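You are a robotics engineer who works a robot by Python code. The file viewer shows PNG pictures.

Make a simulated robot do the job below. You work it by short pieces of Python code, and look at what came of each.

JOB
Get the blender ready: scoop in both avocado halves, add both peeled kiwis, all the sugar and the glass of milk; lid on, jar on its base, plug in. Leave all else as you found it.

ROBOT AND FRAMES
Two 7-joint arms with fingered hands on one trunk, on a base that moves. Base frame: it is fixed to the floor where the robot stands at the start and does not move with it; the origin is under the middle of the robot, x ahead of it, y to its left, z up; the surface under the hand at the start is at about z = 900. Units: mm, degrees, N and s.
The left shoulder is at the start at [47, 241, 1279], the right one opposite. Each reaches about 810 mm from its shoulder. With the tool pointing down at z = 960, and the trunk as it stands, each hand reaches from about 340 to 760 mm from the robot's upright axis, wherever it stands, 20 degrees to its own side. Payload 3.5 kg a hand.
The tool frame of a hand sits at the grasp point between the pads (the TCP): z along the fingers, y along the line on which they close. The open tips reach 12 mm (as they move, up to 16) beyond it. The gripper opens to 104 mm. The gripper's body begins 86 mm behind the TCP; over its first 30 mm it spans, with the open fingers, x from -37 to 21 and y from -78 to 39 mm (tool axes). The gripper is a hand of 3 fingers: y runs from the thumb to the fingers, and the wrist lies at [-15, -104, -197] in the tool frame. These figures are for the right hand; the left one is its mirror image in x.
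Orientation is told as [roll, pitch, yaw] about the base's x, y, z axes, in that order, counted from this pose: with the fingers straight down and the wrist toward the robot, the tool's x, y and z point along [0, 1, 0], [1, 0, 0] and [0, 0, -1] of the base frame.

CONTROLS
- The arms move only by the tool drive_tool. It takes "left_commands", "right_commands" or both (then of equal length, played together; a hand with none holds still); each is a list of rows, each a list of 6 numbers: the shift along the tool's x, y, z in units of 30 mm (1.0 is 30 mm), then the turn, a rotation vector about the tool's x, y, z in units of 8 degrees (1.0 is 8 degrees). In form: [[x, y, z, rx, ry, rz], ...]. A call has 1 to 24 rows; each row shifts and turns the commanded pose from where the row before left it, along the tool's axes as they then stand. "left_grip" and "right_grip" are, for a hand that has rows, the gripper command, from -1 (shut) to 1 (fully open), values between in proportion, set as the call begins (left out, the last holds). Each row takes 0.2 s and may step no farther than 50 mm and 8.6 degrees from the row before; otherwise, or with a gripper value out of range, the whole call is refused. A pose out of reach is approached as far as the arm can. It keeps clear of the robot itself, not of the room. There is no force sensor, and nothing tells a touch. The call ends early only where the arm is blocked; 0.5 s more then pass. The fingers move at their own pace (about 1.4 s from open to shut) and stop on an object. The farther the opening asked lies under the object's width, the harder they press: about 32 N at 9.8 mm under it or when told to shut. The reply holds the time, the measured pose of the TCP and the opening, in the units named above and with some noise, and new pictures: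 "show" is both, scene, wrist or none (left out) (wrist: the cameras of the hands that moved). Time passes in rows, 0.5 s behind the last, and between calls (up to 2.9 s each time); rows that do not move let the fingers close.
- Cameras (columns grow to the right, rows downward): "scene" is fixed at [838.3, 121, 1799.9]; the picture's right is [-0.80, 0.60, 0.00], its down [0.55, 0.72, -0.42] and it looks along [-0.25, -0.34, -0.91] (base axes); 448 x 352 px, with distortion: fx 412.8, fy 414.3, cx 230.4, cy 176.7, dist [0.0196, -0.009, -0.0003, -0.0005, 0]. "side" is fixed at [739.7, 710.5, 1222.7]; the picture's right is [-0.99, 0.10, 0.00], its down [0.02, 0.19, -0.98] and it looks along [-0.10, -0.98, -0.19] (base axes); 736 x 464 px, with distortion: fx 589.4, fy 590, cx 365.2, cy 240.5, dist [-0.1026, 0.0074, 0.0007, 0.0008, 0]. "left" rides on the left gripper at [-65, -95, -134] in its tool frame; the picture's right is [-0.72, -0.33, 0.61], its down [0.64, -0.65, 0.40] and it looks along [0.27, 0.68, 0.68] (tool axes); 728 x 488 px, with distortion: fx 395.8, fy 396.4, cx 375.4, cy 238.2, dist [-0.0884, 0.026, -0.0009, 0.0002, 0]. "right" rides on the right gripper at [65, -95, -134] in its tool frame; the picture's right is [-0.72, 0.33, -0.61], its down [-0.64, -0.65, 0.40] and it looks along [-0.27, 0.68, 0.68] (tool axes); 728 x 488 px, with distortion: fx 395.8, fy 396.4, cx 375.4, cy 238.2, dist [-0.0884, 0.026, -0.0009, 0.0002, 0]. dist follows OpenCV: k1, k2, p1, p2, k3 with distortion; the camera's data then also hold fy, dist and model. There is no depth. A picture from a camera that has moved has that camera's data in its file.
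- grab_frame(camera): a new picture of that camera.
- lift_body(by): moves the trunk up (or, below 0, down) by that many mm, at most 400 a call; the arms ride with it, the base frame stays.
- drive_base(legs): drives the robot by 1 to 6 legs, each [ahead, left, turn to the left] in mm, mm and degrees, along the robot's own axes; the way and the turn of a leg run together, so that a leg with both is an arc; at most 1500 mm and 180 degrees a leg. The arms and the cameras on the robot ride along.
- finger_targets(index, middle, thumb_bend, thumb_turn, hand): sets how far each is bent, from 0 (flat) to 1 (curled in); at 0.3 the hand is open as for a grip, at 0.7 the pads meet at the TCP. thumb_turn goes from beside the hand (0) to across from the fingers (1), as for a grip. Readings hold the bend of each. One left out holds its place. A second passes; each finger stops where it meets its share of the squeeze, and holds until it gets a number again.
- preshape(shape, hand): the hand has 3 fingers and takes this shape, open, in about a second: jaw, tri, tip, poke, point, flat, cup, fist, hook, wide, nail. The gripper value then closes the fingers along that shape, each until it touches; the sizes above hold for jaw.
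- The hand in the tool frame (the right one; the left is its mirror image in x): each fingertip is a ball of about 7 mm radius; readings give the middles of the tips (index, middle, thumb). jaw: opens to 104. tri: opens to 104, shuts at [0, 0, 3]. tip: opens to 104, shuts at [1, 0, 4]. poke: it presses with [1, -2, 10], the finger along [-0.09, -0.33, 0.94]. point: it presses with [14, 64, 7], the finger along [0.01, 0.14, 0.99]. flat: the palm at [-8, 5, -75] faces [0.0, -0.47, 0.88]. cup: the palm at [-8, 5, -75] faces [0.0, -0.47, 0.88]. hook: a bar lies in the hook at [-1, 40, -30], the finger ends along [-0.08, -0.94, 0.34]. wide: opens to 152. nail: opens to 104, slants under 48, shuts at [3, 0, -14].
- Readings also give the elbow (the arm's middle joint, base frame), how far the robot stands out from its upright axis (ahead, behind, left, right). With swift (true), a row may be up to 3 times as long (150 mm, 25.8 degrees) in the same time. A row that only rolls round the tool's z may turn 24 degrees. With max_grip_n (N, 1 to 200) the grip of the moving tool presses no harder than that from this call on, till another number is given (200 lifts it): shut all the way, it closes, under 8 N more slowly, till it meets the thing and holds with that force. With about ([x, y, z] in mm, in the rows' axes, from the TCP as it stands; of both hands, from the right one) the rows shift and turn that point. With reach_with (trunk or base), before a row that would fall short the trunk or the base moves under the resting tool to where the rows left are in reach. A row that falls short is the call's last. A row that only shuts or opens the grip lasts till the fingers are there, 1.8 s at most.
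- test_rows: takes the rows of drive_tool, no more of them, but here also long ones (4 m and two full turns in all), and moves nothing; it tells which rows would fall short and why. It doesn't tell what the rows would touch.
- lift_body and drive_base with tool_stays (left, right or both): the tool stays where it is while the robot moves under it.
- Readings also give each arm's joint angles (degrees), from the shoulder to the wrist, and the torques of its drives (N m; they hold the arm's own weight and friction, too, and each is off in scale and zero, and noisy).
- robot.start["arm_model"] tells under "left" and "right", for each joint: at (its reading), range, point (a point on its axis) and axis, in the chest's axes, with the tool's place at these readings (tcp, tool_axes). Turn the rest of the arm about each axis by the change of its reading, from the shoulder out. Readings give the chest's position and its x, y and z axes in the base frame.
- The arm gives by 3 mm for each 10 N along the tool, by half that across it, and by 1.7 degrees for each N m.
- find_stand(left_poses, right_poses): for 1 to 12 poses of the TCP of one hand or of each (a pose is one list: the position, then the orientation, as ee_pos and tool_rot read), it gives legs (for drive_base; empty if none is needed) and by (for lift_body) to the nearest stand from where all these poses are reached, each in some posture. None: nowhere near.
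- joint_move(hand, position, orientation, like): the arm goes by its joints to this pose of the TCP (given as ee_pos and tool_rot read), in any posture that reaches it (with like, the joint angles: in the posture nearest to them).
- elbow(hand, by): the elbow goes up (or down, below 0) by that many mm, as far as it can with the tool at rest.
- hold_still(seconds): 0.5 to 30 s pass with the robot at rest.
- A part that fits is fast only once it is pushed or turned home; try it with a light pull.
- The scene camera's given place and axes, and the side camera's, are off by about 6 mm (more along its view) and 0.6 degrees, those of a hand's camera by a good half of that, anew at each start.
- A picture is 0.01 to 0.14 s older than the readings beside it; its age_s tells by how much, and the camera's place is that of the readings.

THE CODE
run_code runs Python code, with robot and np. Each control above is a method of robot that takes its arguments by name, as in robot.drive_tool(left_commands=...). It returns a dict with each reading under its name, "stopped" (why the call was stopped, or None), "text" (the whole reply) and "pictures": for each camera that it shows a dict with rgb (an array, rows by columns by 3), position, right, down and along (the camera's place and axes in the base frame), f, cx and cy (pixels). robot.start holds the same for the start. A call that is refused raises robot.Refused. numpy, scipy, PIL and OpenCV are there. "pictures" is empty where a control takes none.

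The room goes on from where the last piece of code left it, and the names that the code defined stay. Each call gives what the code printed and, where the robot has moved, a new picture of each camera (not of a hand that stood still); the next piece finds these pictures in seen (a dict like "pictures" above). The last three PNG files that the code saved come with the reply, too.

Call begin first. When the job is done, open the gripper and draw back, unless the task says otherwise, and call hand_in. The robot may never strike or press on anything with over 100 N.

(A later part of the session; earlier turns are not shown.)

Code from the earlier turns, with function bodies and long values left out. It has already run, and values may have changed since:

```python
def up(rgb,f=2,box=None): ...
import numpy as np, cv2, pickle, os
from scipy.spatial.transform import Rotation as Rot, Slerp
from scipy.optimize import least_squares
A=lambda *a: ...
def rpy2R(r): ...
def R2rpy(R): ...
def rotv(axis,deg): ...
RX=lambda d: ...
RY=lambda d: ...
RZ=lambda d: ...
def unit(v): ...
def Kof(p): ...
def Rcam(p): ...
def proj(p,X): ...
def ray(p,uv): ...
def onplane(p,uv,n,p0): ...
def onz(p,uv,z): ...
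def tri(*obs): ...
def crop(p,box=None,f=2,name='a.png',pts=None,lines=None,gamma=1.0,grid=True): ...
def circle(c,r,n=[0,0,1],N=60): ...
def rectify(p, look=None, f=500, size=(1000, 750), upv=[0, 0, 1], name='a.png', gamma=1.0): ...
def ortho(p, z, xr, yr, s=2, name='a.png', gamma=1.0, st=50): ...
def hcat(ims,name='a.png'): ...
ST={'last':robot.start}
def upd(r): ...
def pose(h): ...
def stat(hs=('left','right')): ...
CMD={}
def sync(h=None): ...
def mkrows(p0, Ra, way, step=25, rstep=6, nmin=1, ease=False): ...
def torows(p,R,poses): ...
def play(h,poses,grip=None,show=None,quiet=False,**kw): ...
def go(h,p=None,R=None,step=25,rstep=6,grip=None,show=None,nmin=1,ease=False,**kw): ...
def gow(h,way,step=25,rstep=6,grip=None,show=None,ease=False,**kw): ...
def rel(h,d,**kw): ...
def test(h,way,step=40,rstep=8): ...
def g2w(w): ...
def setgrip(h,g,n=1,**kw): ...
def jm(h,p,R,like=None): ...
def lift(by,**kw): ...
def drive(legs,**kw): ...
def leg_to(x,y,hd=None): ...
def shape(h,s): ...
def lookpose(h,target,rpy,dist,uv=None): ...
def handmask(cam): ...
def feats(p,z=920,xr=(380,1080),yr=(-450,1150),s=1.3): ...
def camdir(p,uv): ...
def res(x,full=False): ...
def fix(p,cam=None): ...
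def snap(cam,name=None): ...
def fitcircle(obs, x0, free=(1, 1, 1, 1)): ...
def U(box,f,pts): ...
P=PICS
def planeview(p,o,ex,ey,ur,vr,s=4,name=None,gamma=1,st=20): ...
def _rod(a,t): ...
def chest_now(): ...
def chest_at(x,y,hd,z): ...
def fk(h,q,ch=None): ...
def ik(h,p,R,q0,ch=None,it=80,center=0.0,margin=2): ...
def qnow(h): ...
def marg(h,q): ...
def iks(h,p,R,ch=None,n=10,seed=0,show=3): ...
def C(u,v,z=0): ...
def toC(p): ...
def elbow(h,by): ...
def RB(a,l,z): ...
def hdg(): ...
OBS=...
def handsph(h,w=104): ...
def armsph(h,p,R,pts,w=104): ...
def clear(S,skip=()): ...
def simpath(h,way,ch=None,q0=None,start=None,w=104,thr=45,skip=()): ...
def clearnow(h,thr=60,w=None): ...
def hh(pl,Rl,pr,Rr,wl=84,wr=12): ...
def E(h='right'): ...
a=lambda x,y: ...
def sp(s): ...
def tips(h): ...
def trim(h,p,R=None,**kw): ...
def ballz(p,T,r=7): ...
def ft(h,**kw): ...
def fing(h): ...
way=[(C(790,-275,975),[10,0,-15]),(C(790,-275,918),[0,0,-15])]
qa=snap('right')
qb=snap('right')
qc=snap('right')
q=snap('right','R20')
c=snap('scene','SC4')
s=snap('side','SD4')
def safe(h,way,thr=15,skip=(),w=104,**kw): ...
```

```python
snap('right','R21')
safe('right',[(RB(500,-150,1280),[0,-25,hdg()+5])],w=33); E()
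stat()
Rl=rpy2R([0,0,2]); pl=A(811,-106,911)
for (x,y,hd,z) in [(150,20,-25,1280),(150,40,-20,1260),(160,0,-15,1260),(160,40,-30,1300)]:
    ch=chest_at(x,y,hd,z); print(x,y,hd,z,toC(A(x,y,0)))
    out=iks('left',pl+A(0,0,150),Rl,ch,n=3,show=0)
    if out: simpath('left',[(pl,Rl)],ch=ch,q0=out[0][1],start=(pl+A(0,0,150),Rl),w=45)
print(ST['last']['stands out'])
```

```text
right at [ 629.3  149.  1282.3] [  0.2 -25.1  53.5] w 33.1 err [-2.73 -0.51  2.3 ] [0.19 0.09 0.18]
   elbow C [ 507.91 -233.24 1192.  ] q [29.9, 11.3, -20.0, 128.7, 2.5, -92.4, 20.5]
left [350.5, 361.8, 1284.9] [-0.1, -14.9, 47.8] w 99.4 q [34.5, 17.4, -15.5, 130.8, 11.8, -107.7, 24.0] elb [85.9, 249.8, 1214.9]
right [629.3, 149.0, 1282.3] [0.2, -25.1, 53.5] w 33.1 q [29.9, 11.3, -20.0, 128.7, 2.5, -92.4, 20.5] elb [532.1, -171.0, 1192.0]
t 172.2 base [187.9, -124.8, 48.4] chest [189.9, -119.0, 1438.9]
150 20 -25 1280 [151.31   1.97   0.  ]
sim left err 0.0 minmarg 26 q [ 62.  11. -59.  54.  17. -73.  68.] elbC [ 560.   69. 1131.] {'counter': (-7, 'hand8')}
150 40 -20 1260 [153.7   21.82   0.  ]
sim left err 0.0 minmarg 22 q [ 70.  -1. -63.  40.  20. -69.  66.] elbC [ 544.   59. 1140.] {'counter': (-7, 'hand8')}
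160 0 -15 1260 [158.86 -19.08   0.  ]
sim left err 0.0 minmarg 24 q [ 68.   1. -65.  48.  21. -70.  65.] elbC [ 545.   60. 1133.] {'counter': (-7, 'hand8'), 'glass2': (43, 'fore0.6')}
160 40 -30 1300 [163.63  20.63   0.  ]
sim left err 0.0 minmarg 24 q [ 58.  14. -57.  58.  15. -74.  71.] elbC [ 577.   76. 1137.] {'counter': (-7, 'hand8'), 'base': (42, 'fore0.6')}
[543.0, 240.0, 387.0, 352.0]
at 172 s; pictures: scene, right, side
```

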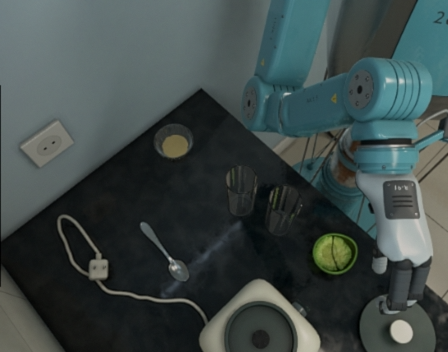

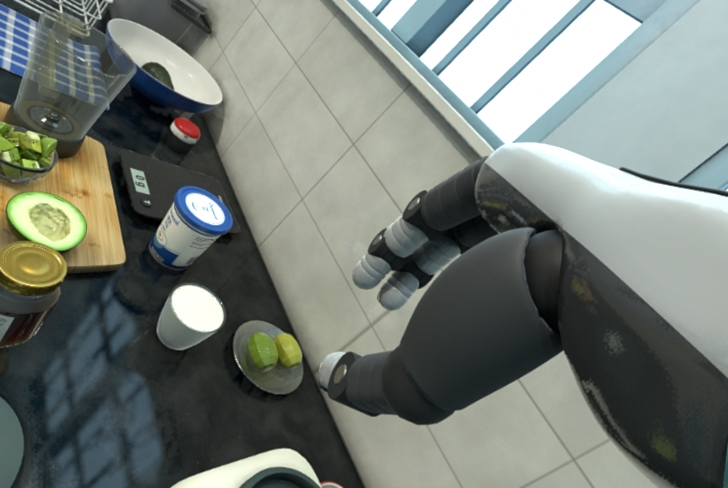

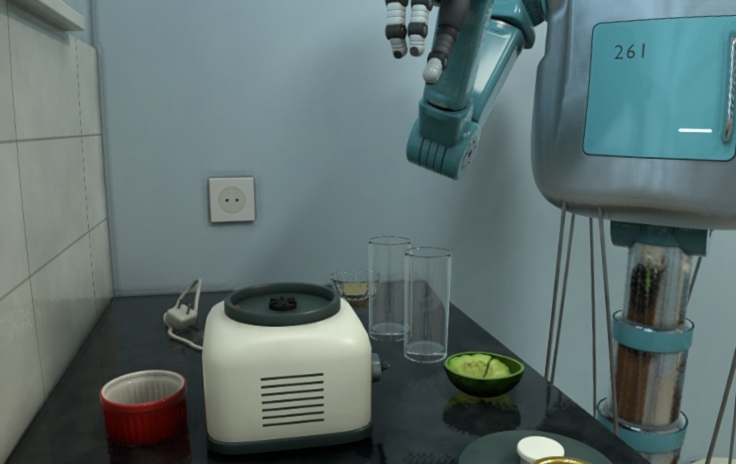

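```python
drive([leg_to(130,20,48)]); drive([[0,0,-22-hdg()]]); drive([leg_to(150,20,-22)])
lift(-155); stat(); clearnow('right'); clearnow('left')
safe('left',[(A(720,0,1150),[0,-5,-10]),(pl+A(0,0,90),Rl)],grip=g2w(46),w=60); E('left'); clearnow('left')
upd(robot.hold_still(seconds=.5)); q=snap('left','L8'); fing('left')
ortho(q,908,(740,900),(-280,-50),4,'c.png',gamma=.8,st=20)
```

```text
base [127.9, 22.9, 47.5]
base [129.3, 24.3, -23.7]
base [149.8, 17.3, -22.0]
left [662.5, 29.0, 1130.2] [-0.1, -15.0, -22.3] w 99.4 q [35.8, 15.5, -14.0, 135.4, 10.2, -111.3, 22.3] elb [473.9, 228.7, 1053.0]
right [555.6, -305.2, 1128.6] [0.1, -25.1, -16.9] w 33.1 q [29.9, 7.3, -17.8, 133.5, -0.3, -95.4, 16.1] elb [233.7, -305.6, 1023.2]
t 181.2 base [149.7, 17.3, -22.0] chest [173.0, 10.6, 1286.0]
right clear {}
left clear {'lid': (53, 'fore0.0')}
left at [ 810.2 -104.7  999.6] [0.1 0.  2.2] w 45.6 err [-0.8  1.3 -1.4] [0.1 0.  0.2]
   elbow C [ 546.09   52.74 1151.6 ] q [63.6, 2.8, -41.3, 57.0, 6.7, -83.4, 54.7]
left clear {}
left [[-5.7, 30.4, 3.8], [10.6, 29.7, 4.9], [-0.7, -31.9, 3.4]] [0.52, 0.52, 0.53, 1.0] 45.6 jaw
at 184 s; pictures: scene, right, left, side, c.png
```

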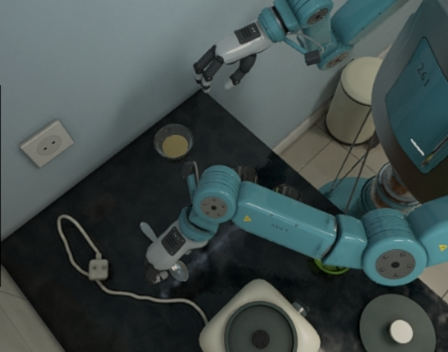

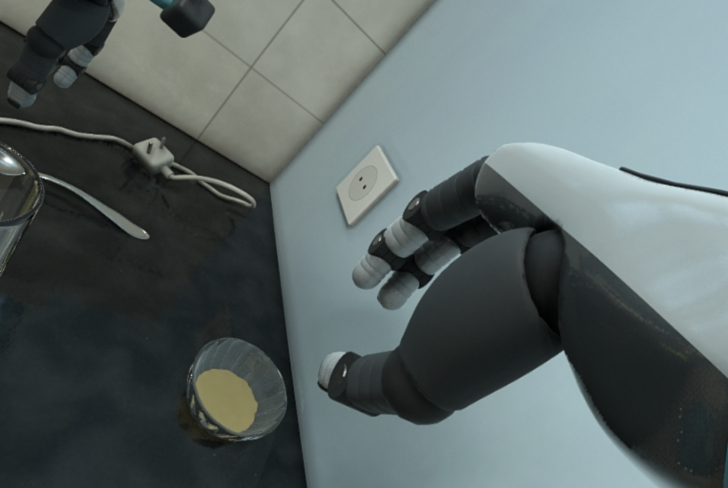

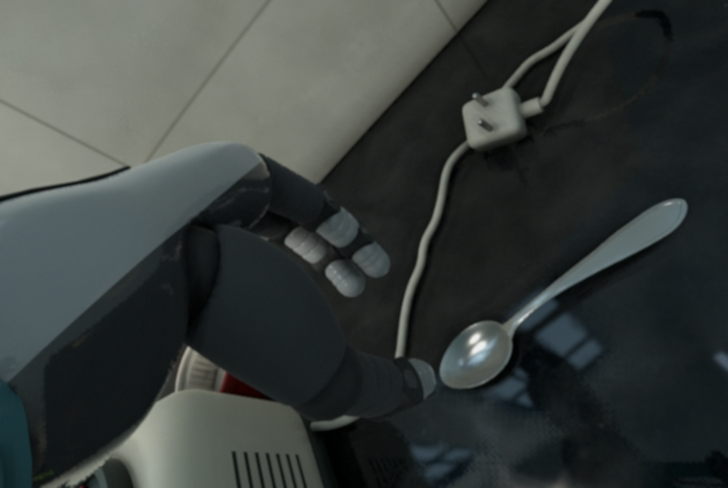

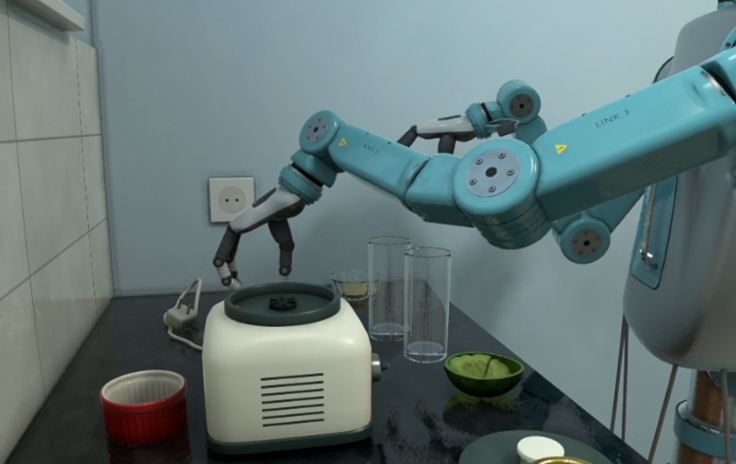

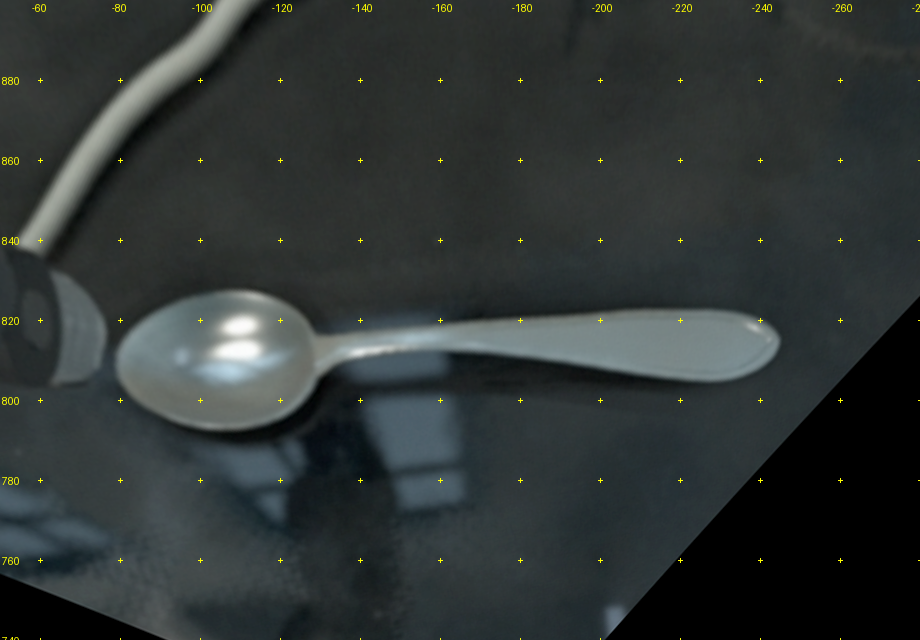

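```python
snap('right','R22')
pl=A(810.5,-109.5,912)
safe('left',[(pl+A(0,0,15),Rl)],skip=('counter',),step=12,w=46); trim('left',pl+A(0,0,8),nmin=2); trim('left',pl,nmin=3); print(tips('left')); clearnow('left')
q0=snap('left')
setgrip('left',-1,n=1,max_grip_n=6); upd(robot.hold_still(seconds=1)); fing('left'); print(pose('left')[0]); q1=snap('left')
rel('left',[0,0,15],step=3); fing('left'); q2=snap('left')
hcat([crop(q,(280,60,728,420),1.15,None,gamma=.7) for q in(q0,q1,q2)],'a.png')
```

```text
left at [ 808.8 -108.7  927.2] [ 0.1 -0.1  2.2] w 45.6 err [-1.7  0.8  0.2] [ 0.1 -0.1  0.2]
left at [ 810.9 -110.3  920.1] [ 0.1 -0.1  2.2] w 45.6 err [-1.3  0.   0.3] [ 0.1 -0.1  0.2]
left at [ 812.2 -109.1  912.7] [ 0.1 -0.3  2.1] w 45.3 err [0.4 0.4 1. ] [ 0.11 -0.3   0.1 ]
[[ 842.81 -113.67  909.05]
 [ 841.52  -97.41  907.97]
 [ 780.37 -110.96  909.13]]
left clear {'counter': (-5, 'hand8'), 'glass1': (48, 'hand0'), 'glass2': (37, 'fore0.6'), 'base': (59, 'fore0.6')}
left at [ 809.1 -109.2  911.6] [0.1 0.  2. ] w 31.8 err [-2.7  0.3 -0.1] [0.1 0.  0. ]
left [[-6.2, 18.1, 4.2], [11.1, 19.2, 4.5], [-0.3, -24.5, 2.7]] [0.61, 0.61, 0.59, 1.0] 24.0 jaw
[ 809.6 -109.1  911.7]
left at [ 809.4 -107.7  926.1] [ 0.1 -0.1  2.1] w 3.4 err [-2.4  1.8 -0.6] [ 0.1 -0.1  0.1]
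left [[-5.7, 6.1, 3.5], [10.6, 8.0, 3.8], [0.0, -11.3, 3.0]] [0.7, 0.69, 0.67, 1.0] 3.4 jaw
at 191 s; pictures: scene, left, side, a.png
```

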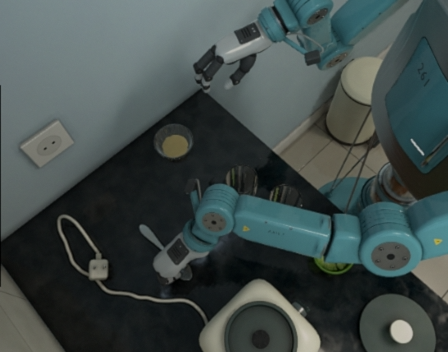

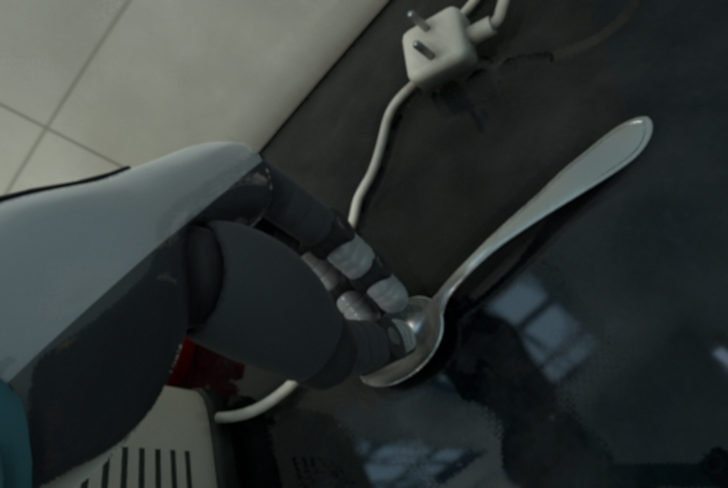

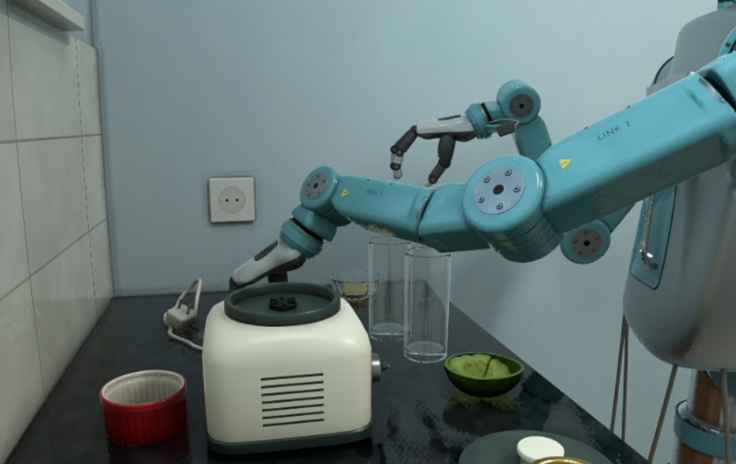

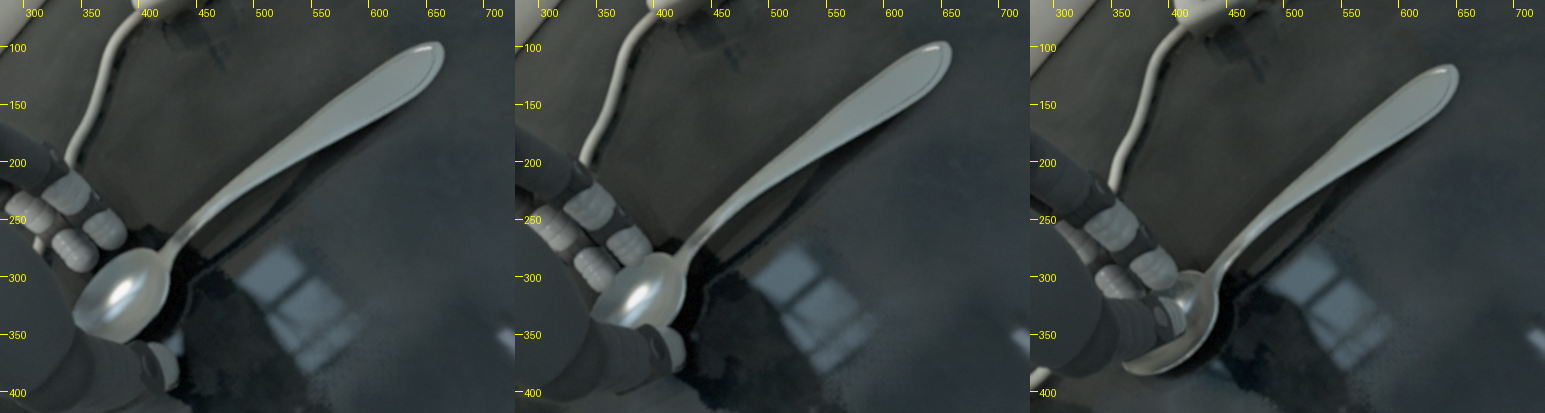

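```python
setgrip('left',g2w(50),n=1,max_grip_n=200); upd(robot.hold_still(seconds=.7)); q=snap('left','L9')
ortho(q,908,(740,900),(-280,-50),4,'c.png',gamma=.7,st=20)
```

```text
left at [ 809.3 -107.6  925.9] [ 0.1 -0.1  2.1] w 48.0 err [-2.5  1.9 -0.8] [ 0.1 -0.1  0.1]
at 193 s; pictures: scene, left, side, c.png
```

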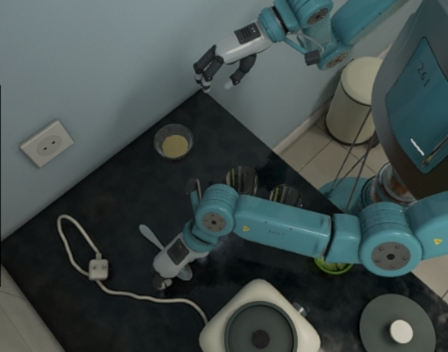

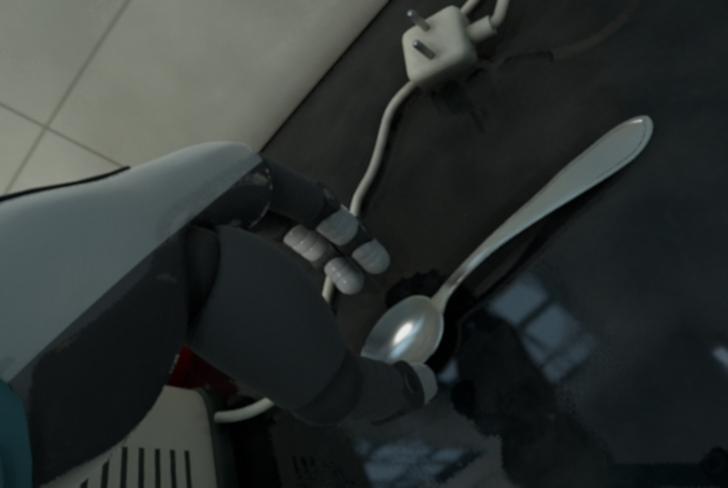

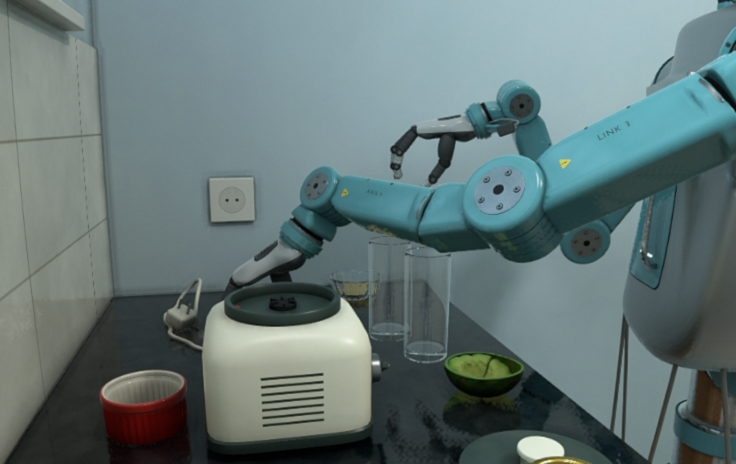

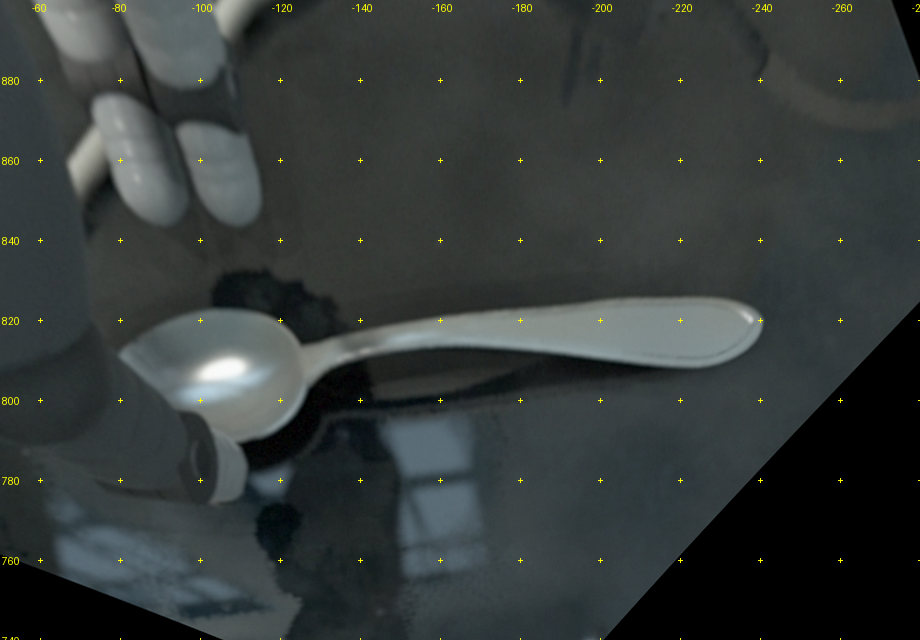

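```python
Rl=rpy2R([0,4,5.5]); pl=A(806.8,-107,913.0)
go('left',pl+A(0,0,12),Rl,step=8); trim('left',pl+A(0,0,5),nmin=2); trim('left',pl,nmin=3); print(tips('left'))
qs=[]
setgrip('left',-1,n=1,max_grip_n=7); fing('left'); qs.append(snap('left'))
for i in range(2):
    upd(robot.hold_still(seconds=1.5)); fing('left'); print(pose('left')[0]); qs.append(snap('left'))
hcat([crop(q,(280,60,728,420),1.15,None,gamma=.6) for q in qs],'a.png')
```

```text
left at [ 804.6 -104.9  923.9] [-0.1  4.2  5.5] w 47.9 err [-2.2  2.1 -1.1] [-0.12  0.19  0.01]
left at [ 807.7 -106.9  916.4] [0.  4.1 5.5] w 47.9 err [-1.3  2.2 -2.7] [-0.01  0.1   0.  ]
left at [ 807.8 -108.3  914.9] [-0.1  4.1  5.4] w 47.7 err [-0.3  0.9 -0.8] [-0.11  0.09 -0.09]
[[ 839.95 -111.09  908.73]
 [ 838.08  -94.19  909.22]
 [ 774.29 -111.57  913.7 ]]
left at [ 808.  -108.2  914.9] [-0.1  4.1  5.4] w 23.6 err [-0.1  1.  -0.8] [-0.11  0.09 -0.09]
left [[-5.9, 15.8, 3.9], [11.0, 18.6, 4.2], [0.2, -20.8, 3.7]] [0.63, 0.61, 0.6, 1.0] 23.6 jaw
left [[-6.9, 4.1, 5.7], [11.1, 6.5, 3.7], [0.2, -8.2, 3.6]] [0.69, 0.7, 0.7, 1.0] 0.0 jaw
[ 808.  -108.2  915.1]
left [[-7.4, 4.4, 3.8], [10.6, 5.5, 3.8], [0.2, -8.2, 3.6]] [0.7, 0.7, 0.71, 1.0] 0.0 jaw
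[ 807.9 -108.1  915.1]
at 199 s; pictures: scene, left, side, a.png
```

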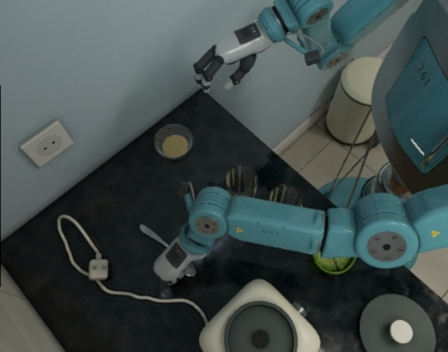

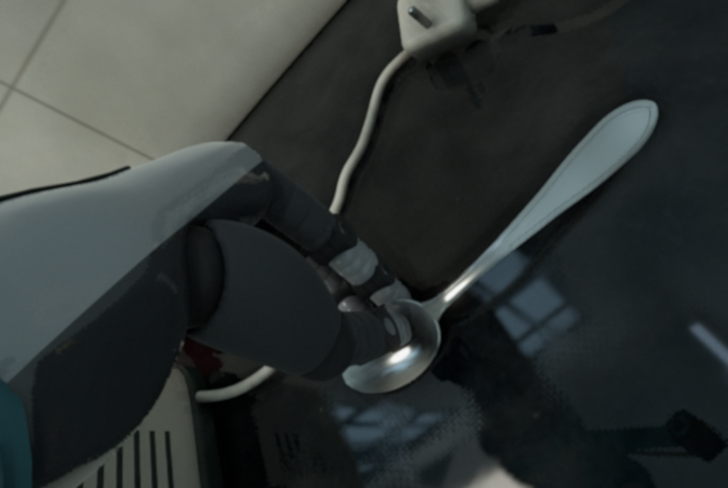

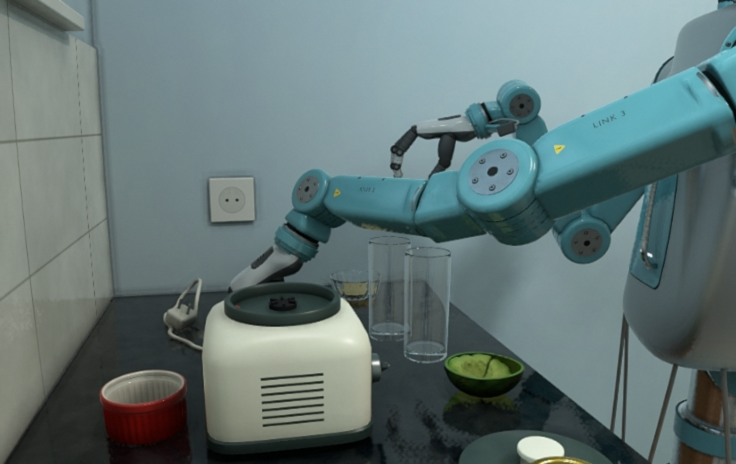

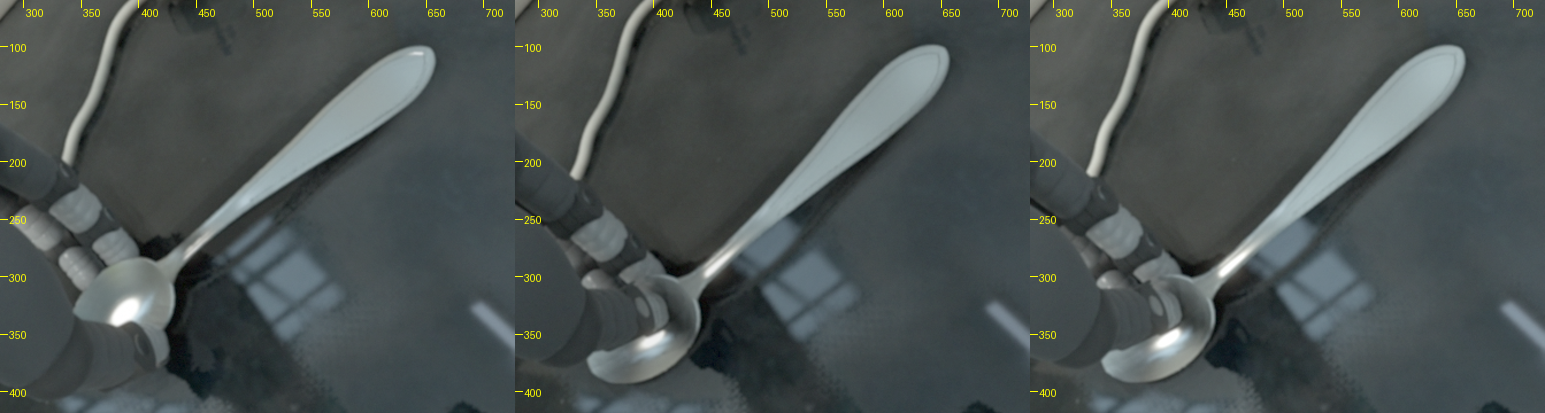

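```python
qs=[]
for d in (6,12):
    rel('left',[0,0,d],step=3); fing('left'); qs.append(snap('left'))
hcat([crop(q,(280,60,728,420),1.6,None,gamma=.6) for q in qs],'a.png')
```

```text
left at [ 807.1 -107.8  919.7] [0.  4.1 5.4] w 0.0 err [-1.   1.4 -2. ] [-0.01  0.1  -0.1 ]
left [[-7.4, 4.4, 3.8], [10.6, 5.5, 3.8], [0.2, -8.2, 3.6]] [0.7, 0.7, 0.71, 1.0] 0.0 jaw
left at [ 805.5 -109.4  931.1] [0.  4.1 5.5] w 0.0 err [-2.6 -0.2 -2.6] [-0.01  0.1   0.  ]
left [[-7.4, 4.4, 3.8], [10.6, 5.5, 3.8], [0.2, -8.2, 3.6]] [0.7, 0.7, 0.69, 1.0] 0.0 jaw
at 201 s; pictures: scene, left, side, a.png
```

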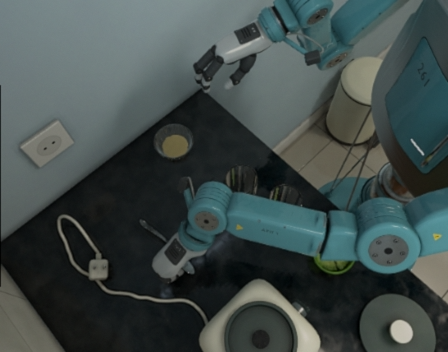

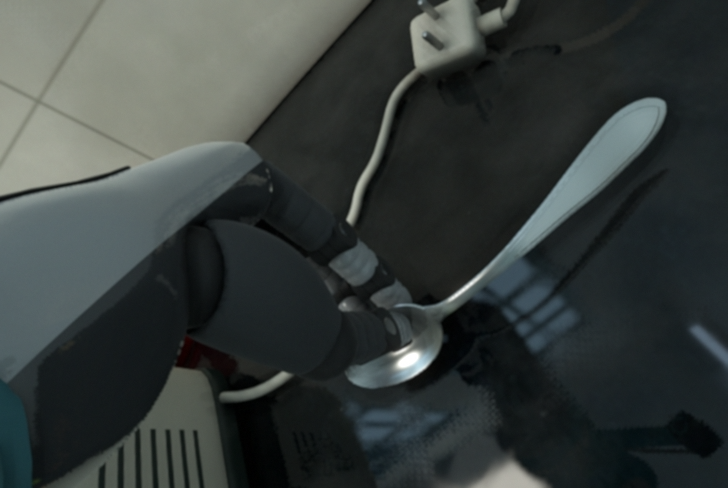

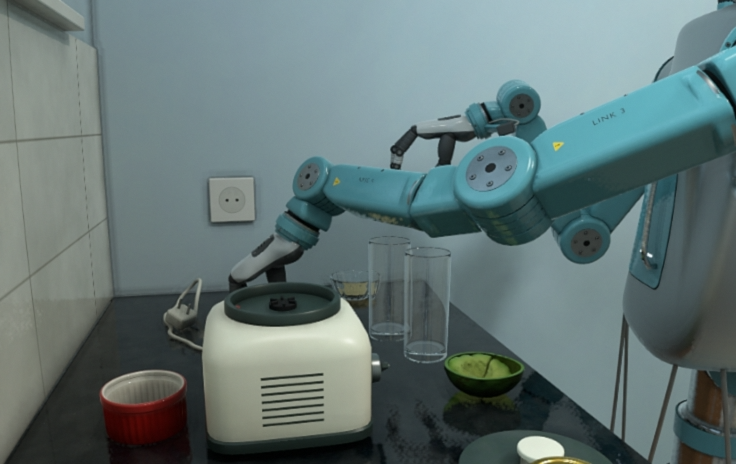

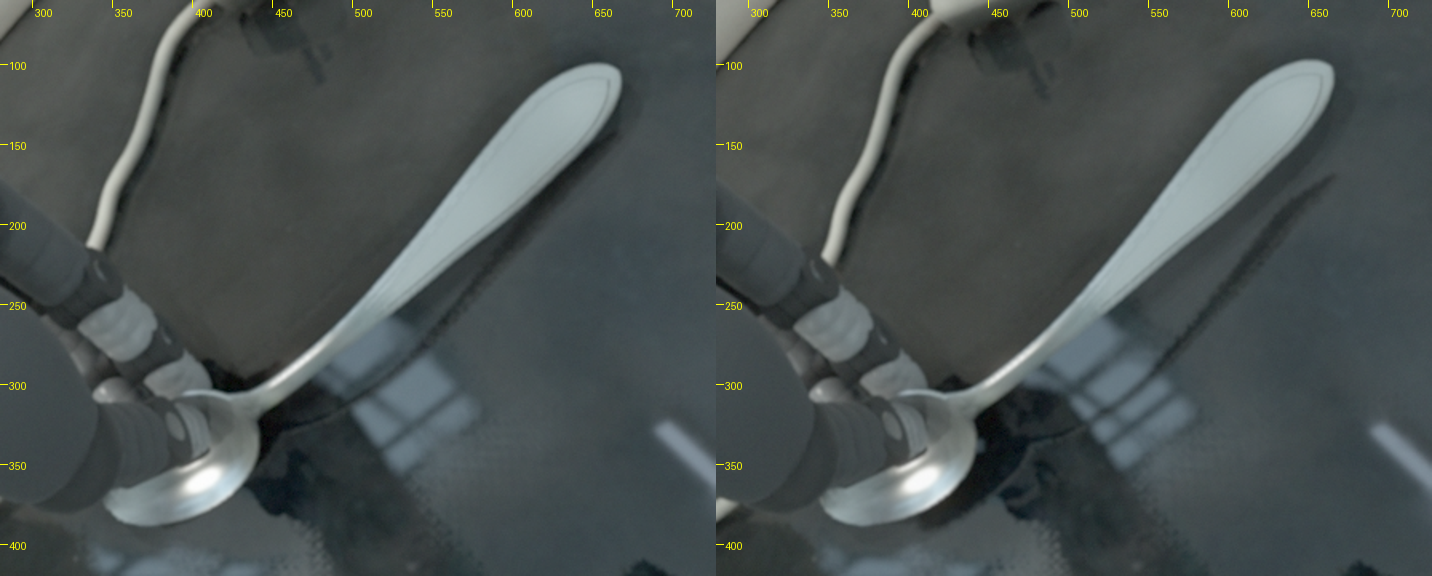

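```python
qa=snap('left')
safe('left',[(A(790,-100,1010),None)],skip=('counter',),step=10,w=5)
safe('left',[(A(745,-70,1100),[-20,0,0])],step=12,rstep=4,w=5); E('left')
lift(90,tool_stays='left'); 
drive([leg_to(130,30,3)],tool_stays='left'); stat(); E('left'); E()
safe('left',[(A(735,-60,1110),[-42,0,0])],step=12,rstep=4,w=5); E('left')
qb=snap('left','L10'); snap('scene','SC5'); snap('side','SD5')
hcat([crop(q,(280,60,728,420),1.6,None,gamma=.6) for q in (qa,qb)],'a.png')
```

```text
left at [ 787.9  -99.9 1009.8] [0.  4.3 5.6] w 0.0 err [-2.1  0.1 -0.2] [-0.03  0.3   0.1 ]
left at [ 743.8  -68.5 1099.5] [-20.    0.1  -0.1] w 0.0 err [-1.2  1.5 -0.5] [ 0.   0.1 -0.1]
   elbow C [ 556.84  148.95 1113.1 ] q [53.7, 18.4, -31.2, 100.7, 21.7, -96.8, 62.5]
base [127.2, 28.1, 3.2]
left [745.8, -66.5, 1099.4] [-21.2, -0.8, -0.4] w 0.0 q [63.3, -16.4, -43.4, 42.6, 20.9, -57.5, 46.9] elb [407.0, 180.2, 1256.2]
right [636.3, -94.7, 1217.0] [0.3, -25.0, 8.0] w 35.0 q [28.3, 4.8, -15.6, 130.1, -1.0, -93.5, 13.4] elb [333.5, -221.7, 1115.6]
t 214.8 base [127.2, 28.1, 3.2] chest [140.1, 28.0, 1376.0]
   elbow C [ 425.59  130.37 1256.2 ] q [63.3, -16.4, -43.4, 42.6, 20.9, -57.5, 46.9]
   elbow C [ 304.68 -259.89 1115.6 ] q [28.3, 4.8, -15.6, 130.1, -1.0, -93.5, 13.4]
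left at [ 734.9  -58.7 1110.2] [-42.    0.1   0.1] w 0.0 err [-0.1  1.3  0.2] [-0.   0.1  0.1]
   elbow C [ 429.01  198.25 1215.9 ] q [56.5, -3.5, -47.7, 58.4, 39.0, -47.5, 52.9]
at 216 s; pictures: scene, right, left, side, a.png
```

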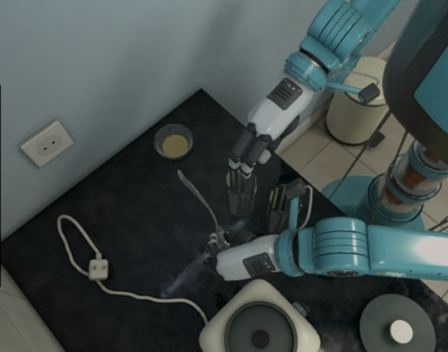

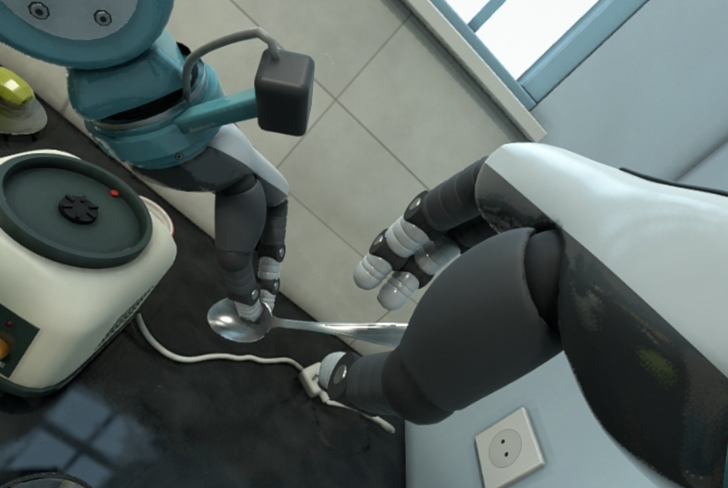

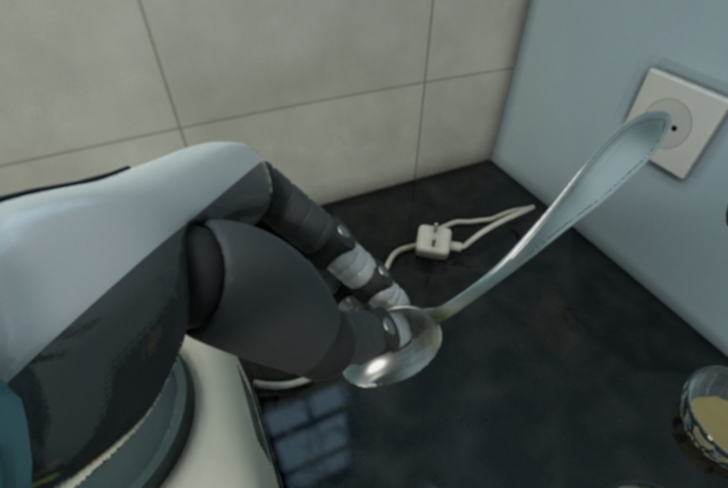

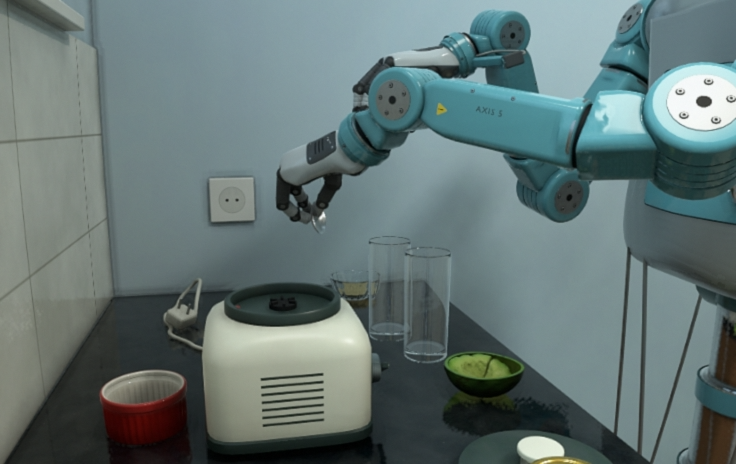

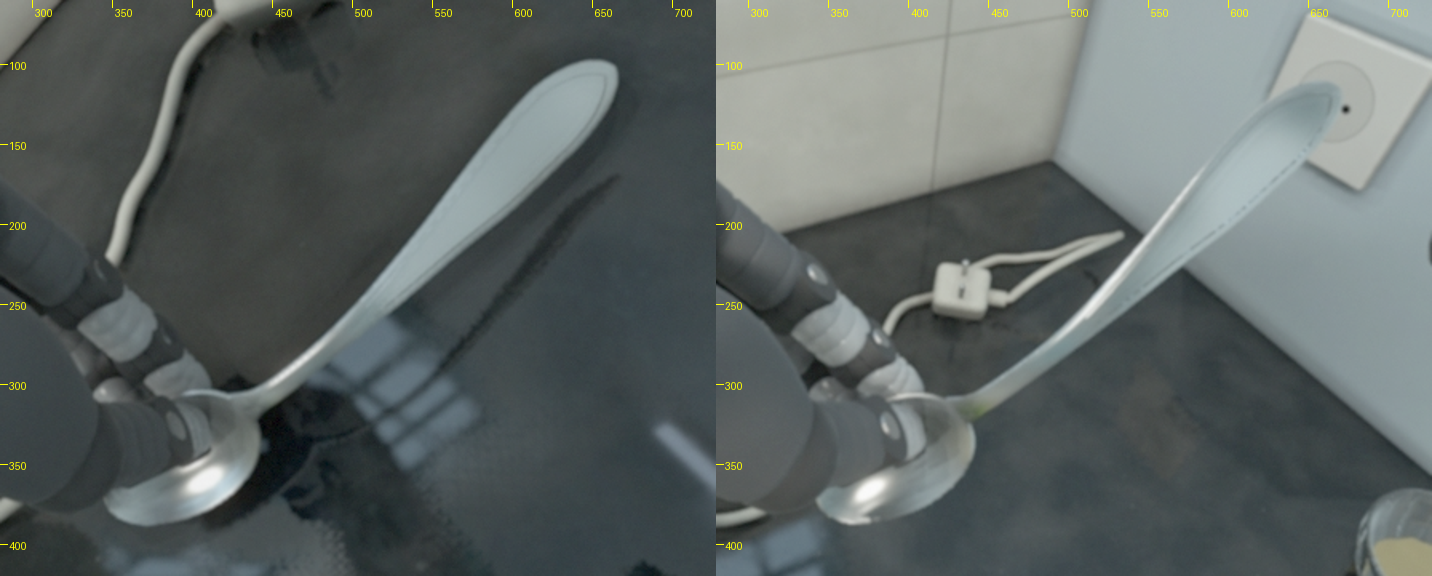

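```python
lib5=r'''
from scipy.ndimage import map_coordinates, gaussian_filter
_sw=([0,1,3,8,15,22,35,45,60,75,90,105,113,118],[0,2.6,4.5,7,8.6,8.8,7.7,6.6,4.8,3.5,2.9,3.0,3.7,4.8])
_sh=([0,7,24,47,60,70,80,90,106,113,118],[1.1,1.7,3.5,8,12,13.8,15.1,15.5,14,11.5,9])
def spc(s): return A(s,0,np.interp(s,*_sh))
def spoon_outline():
    ss=np.r_[np.arange(118,8,-4.),8,5,3,1,0]
    L=np.c_[ss,np.interp(ss,*_sw),np.interp(ss,*_sh)]
    handle=np.r_[L,(L*A(1,-1,1))[::-1][1:]]
    t=np.linspace(0,2*np.pi,49); x=143+25.3*np.cos(t); y=17*np.sin(t)*(1-0.1*np.cos(t))
    return [handle,np.c_[x,y,np.full(len(t),8.2)-0.5*np.cos(t)]]
def xf(T,X): return np.atleast_2d(X)@T[1].T+T[0]
def inv(T): return (-T[1].T@T[0],T[1].T)
def mul(T,S): return (T[1]@S[0]+T[0],T[1]@S[1])
def dT(T,x,c): 
    R=Rot.from_rotvec(np.radians(x[3:])).as_matrix(); cw=xf(T,c)[0]; return (R@(T[0]-cw)+cw+x[:3],R@T[1])
def edgefit(T,curves,pics,c,rng=(8,5,3,2),prior=(5,5),masks=None):
    Gs=[[gaussian_filter(p['rgb'][...,k].astype(float),0.8) for k in range(3)] for p in pics]
    for w in rng:
        obs=[]
        for ip,(p,G) in enumerate(zip(pics,Gs)):
            for cv_ in curves:
                uv=proj(p,xf(T,cv_)); t=np.gradient(uv,axis=0); t/=np.linalg.norm(t,axis=1)[:,None]+1e-9; n=np.c_[-t[:,1],t[:,0]]
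                o=np.arange(-w-1,w+1.01,0.5); S=uv[:,None]+o[None,:,None]*n[:,None]
                ok=np.isfinite(uv).all(1)&(uv[:,0]>4)&(uv[:,1]>4)&(uv[:,0]<p['rgb'].shape[1]-4)&(uv[:,1]<p['rgb'].shape[0]-4)
                S=np.nan_to_num(S)
                if masks and masks[ip] is not None: ok&=masks[ip](uv,cv_)
                g=np.sqrt(sum(np.gradient(map_coordinates(Gk,[S[...,1],S[...,0]],order=1),axis=1)**2 for Gk in G))[:,2:-2]*np.exp(-0.5*(o[2:-2]/(1.2*w))**2)
                j=g.argmax(1); ok&=g.max(1)>2.5
                obs.append((p,cv_[ok],(uv+o[2:-2][j][:,None]*n)[ok],n[ok]))
        def f(x):
            T2=dT(T,x,c); return np.r_[np.concatenate([((proj(p,xf(T2,X))-q)*n).sum(1) for p,X,q,n in obs if len(X)]),x[:3]/prior[0],x[3:]/prior[1]]
        s=least_squares(f,np.zeros(6),loss='soft_l1',f_scale=0.8); T=dT(T,s.x,c)
    print('edgefit n',len(s.fun),'med px %.2f'%np.median(abs(s.fun))); return T
def ptfit(T,obs,c,prior=(50,30)):
    def f(x):
        T2=dT(T,x,c); return np.r_[np.concatenate([proj(p,xf(T2,X))[0]-A(uv) for p,X,uv in obs]),x[:3]/prior[0],x[3:]/prior[1]]
    s=least_squares(f,np.zeros(6)); print('ptfit',np.round(s.fun[:-6],1)); return dT(T,s.x,c)
'''
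open('lib5.py','w').write(lib5); exec(lib5)
SO=spoon_outline()
pl,Rl=CMD['left']
tail=pl+Rl@A(-135,5,15)
Rr=rpy2R([48,0,0]); pr=tail-Rr@A(0,0,30)+A(0,0,15); print(pr)
print([hh(pl,Rl,p,R,5,35)[0] for p,R in mkrows(*CMD['right'],[(A(640,-190,1250),rpy2R([20,-15,5])),(pr,Rr)])])
safe('right',[(A(640,-190,1250),[20,-15,5]),(pr,Rr)],w=35); E()
ql=snap('left','L11'); qr=snap('right','R23')
hcat([crop(ql,(300,60,728,420),1.7,None,gamma=.7),crop(qr,(150,130,480,460),2,None,gamma=.7)],'a.png')
```

```text
[ 740.   -192.66 1224.26]
[60, 81, 100, 118, 136, 141, 144, 146, 151, 147, 144]
right at [ 738.2 -191.2 1224.5] [48.1  0.   0.2] w 33.8 err [-1.8   1.46  0.24] [0.1 0.  0.2]
   elbow C [ 376.24 -318.95 1198.3 ] q [49.2, 12.7, 16.6, 79.5, 45.2, -92.8, 16.0]
at 220 s; pictures: scene, right, side, a.png
```

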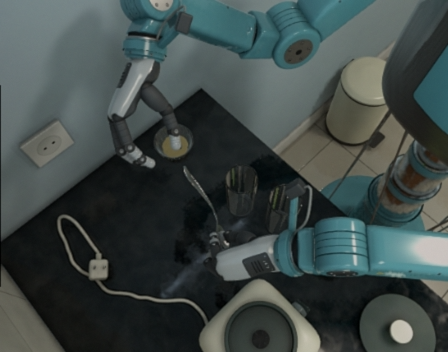

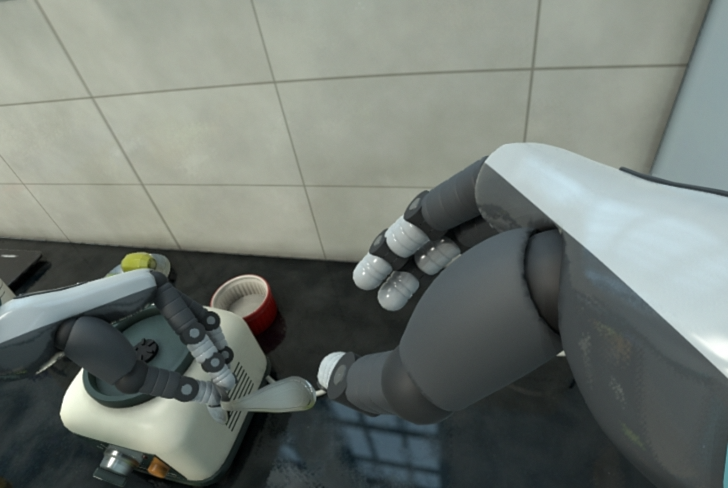

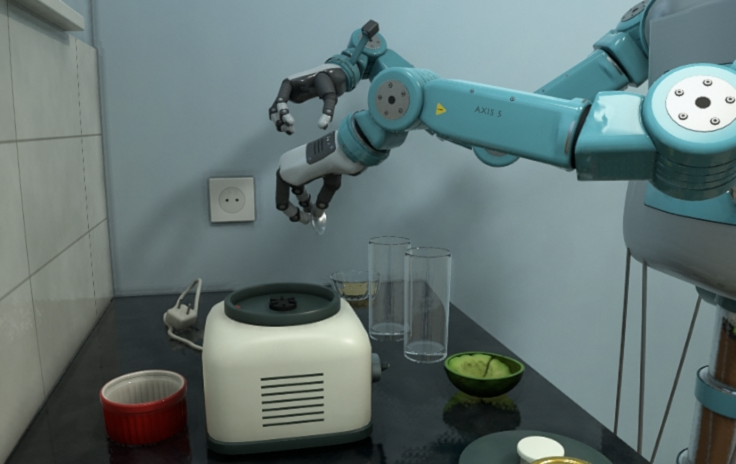

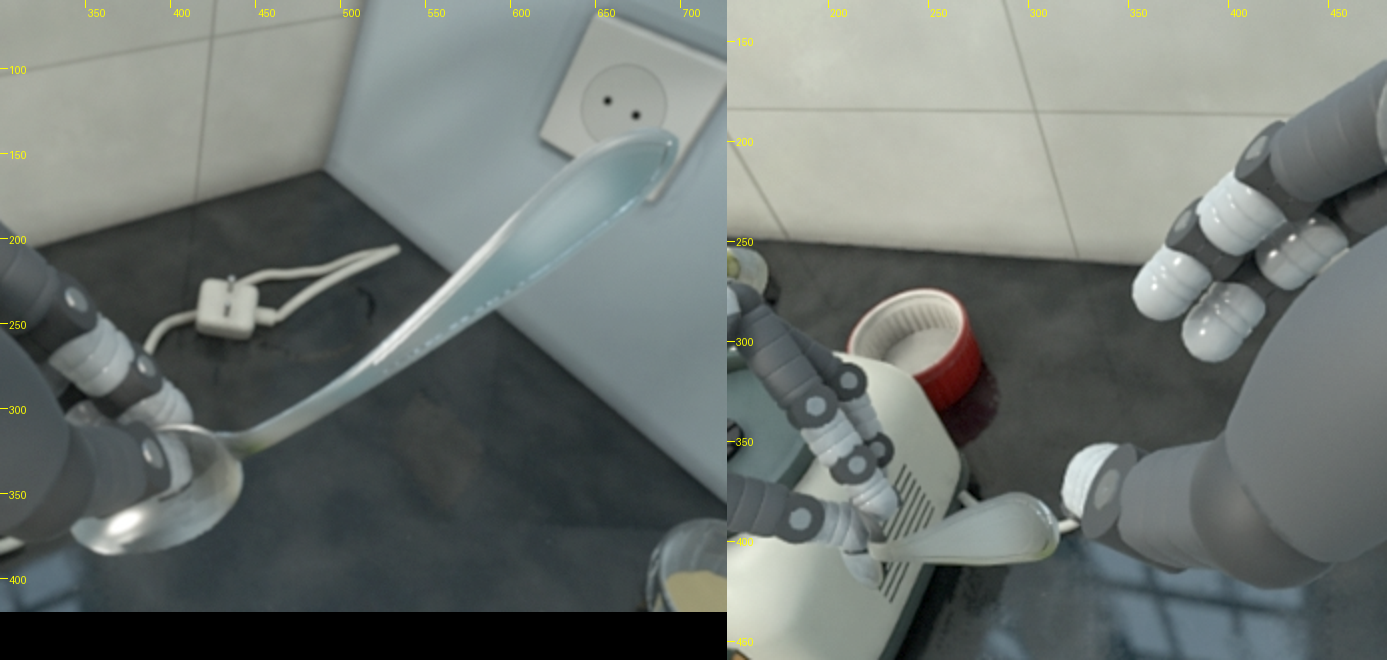

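```python
Tl=ql['tool']
Rs=Tl[1]@np.array([[1,0,0],[0,0,-1],[0,1,0]],float)  # X along +x_L, Z along -y_L
T0=(Tl[0]+Tl[1]@A(-140,0,15),Rs); print(np.linalg.det(Rs))
obs=[(ql,spc(0),(697,143)),(qr,spc(0),(314,396)),(ql,spc(118),(437,320)),(qr,spc(112),(223,405)),(ql,A(168,0,7.7),(343,376)),(qr,A(143,17,8.2),(222,423))]
T1=ptfit(T0,obs[:5],spc(80)); T1=edgefit(T1,SO,[ql,qr],spc(80))
Tin=mul(inv(Tl),T1); print('in left',Tin[0],Tin[1].T)
print('tail',xf(T1,spc(0)),'s45',xf(T1,spc(45)),'axes',T1[1].T)
hcat([crop(ql,(300,60,728,420),1.7,None,gamma=.7,lines=[xf(T1,c) for c in SO]),crop(qr,(180,330,380,460),3.6,None,gamma=.7,lines=[xf(T1,c) for c in SO])],'a.png')
```

```text
1.0000000000000002
ptfit [ 0.7  0.4  1.2 -1.7 -1.8  2.6 -1.9  1.   1.6 -2.6]
edgefit n 208 med px 0.55
in left [-134.3   -14.11   19.13] [[ 1.    0.07 -0.04]
 [ 0.07 -0.57  0.82]
 [ 0.04 -0.82 -0.57]]
tail [[ 719.87 -170.03 1186.18]] s45 [[ 717.86 -132.86 1160.07]] axes [[ 0.07  0.77 -0.64]
 [-0.57 -0.49 -0.66]
 [-0.82  0.41  0.4 ]]
at 220 s; pictures: a.png
```

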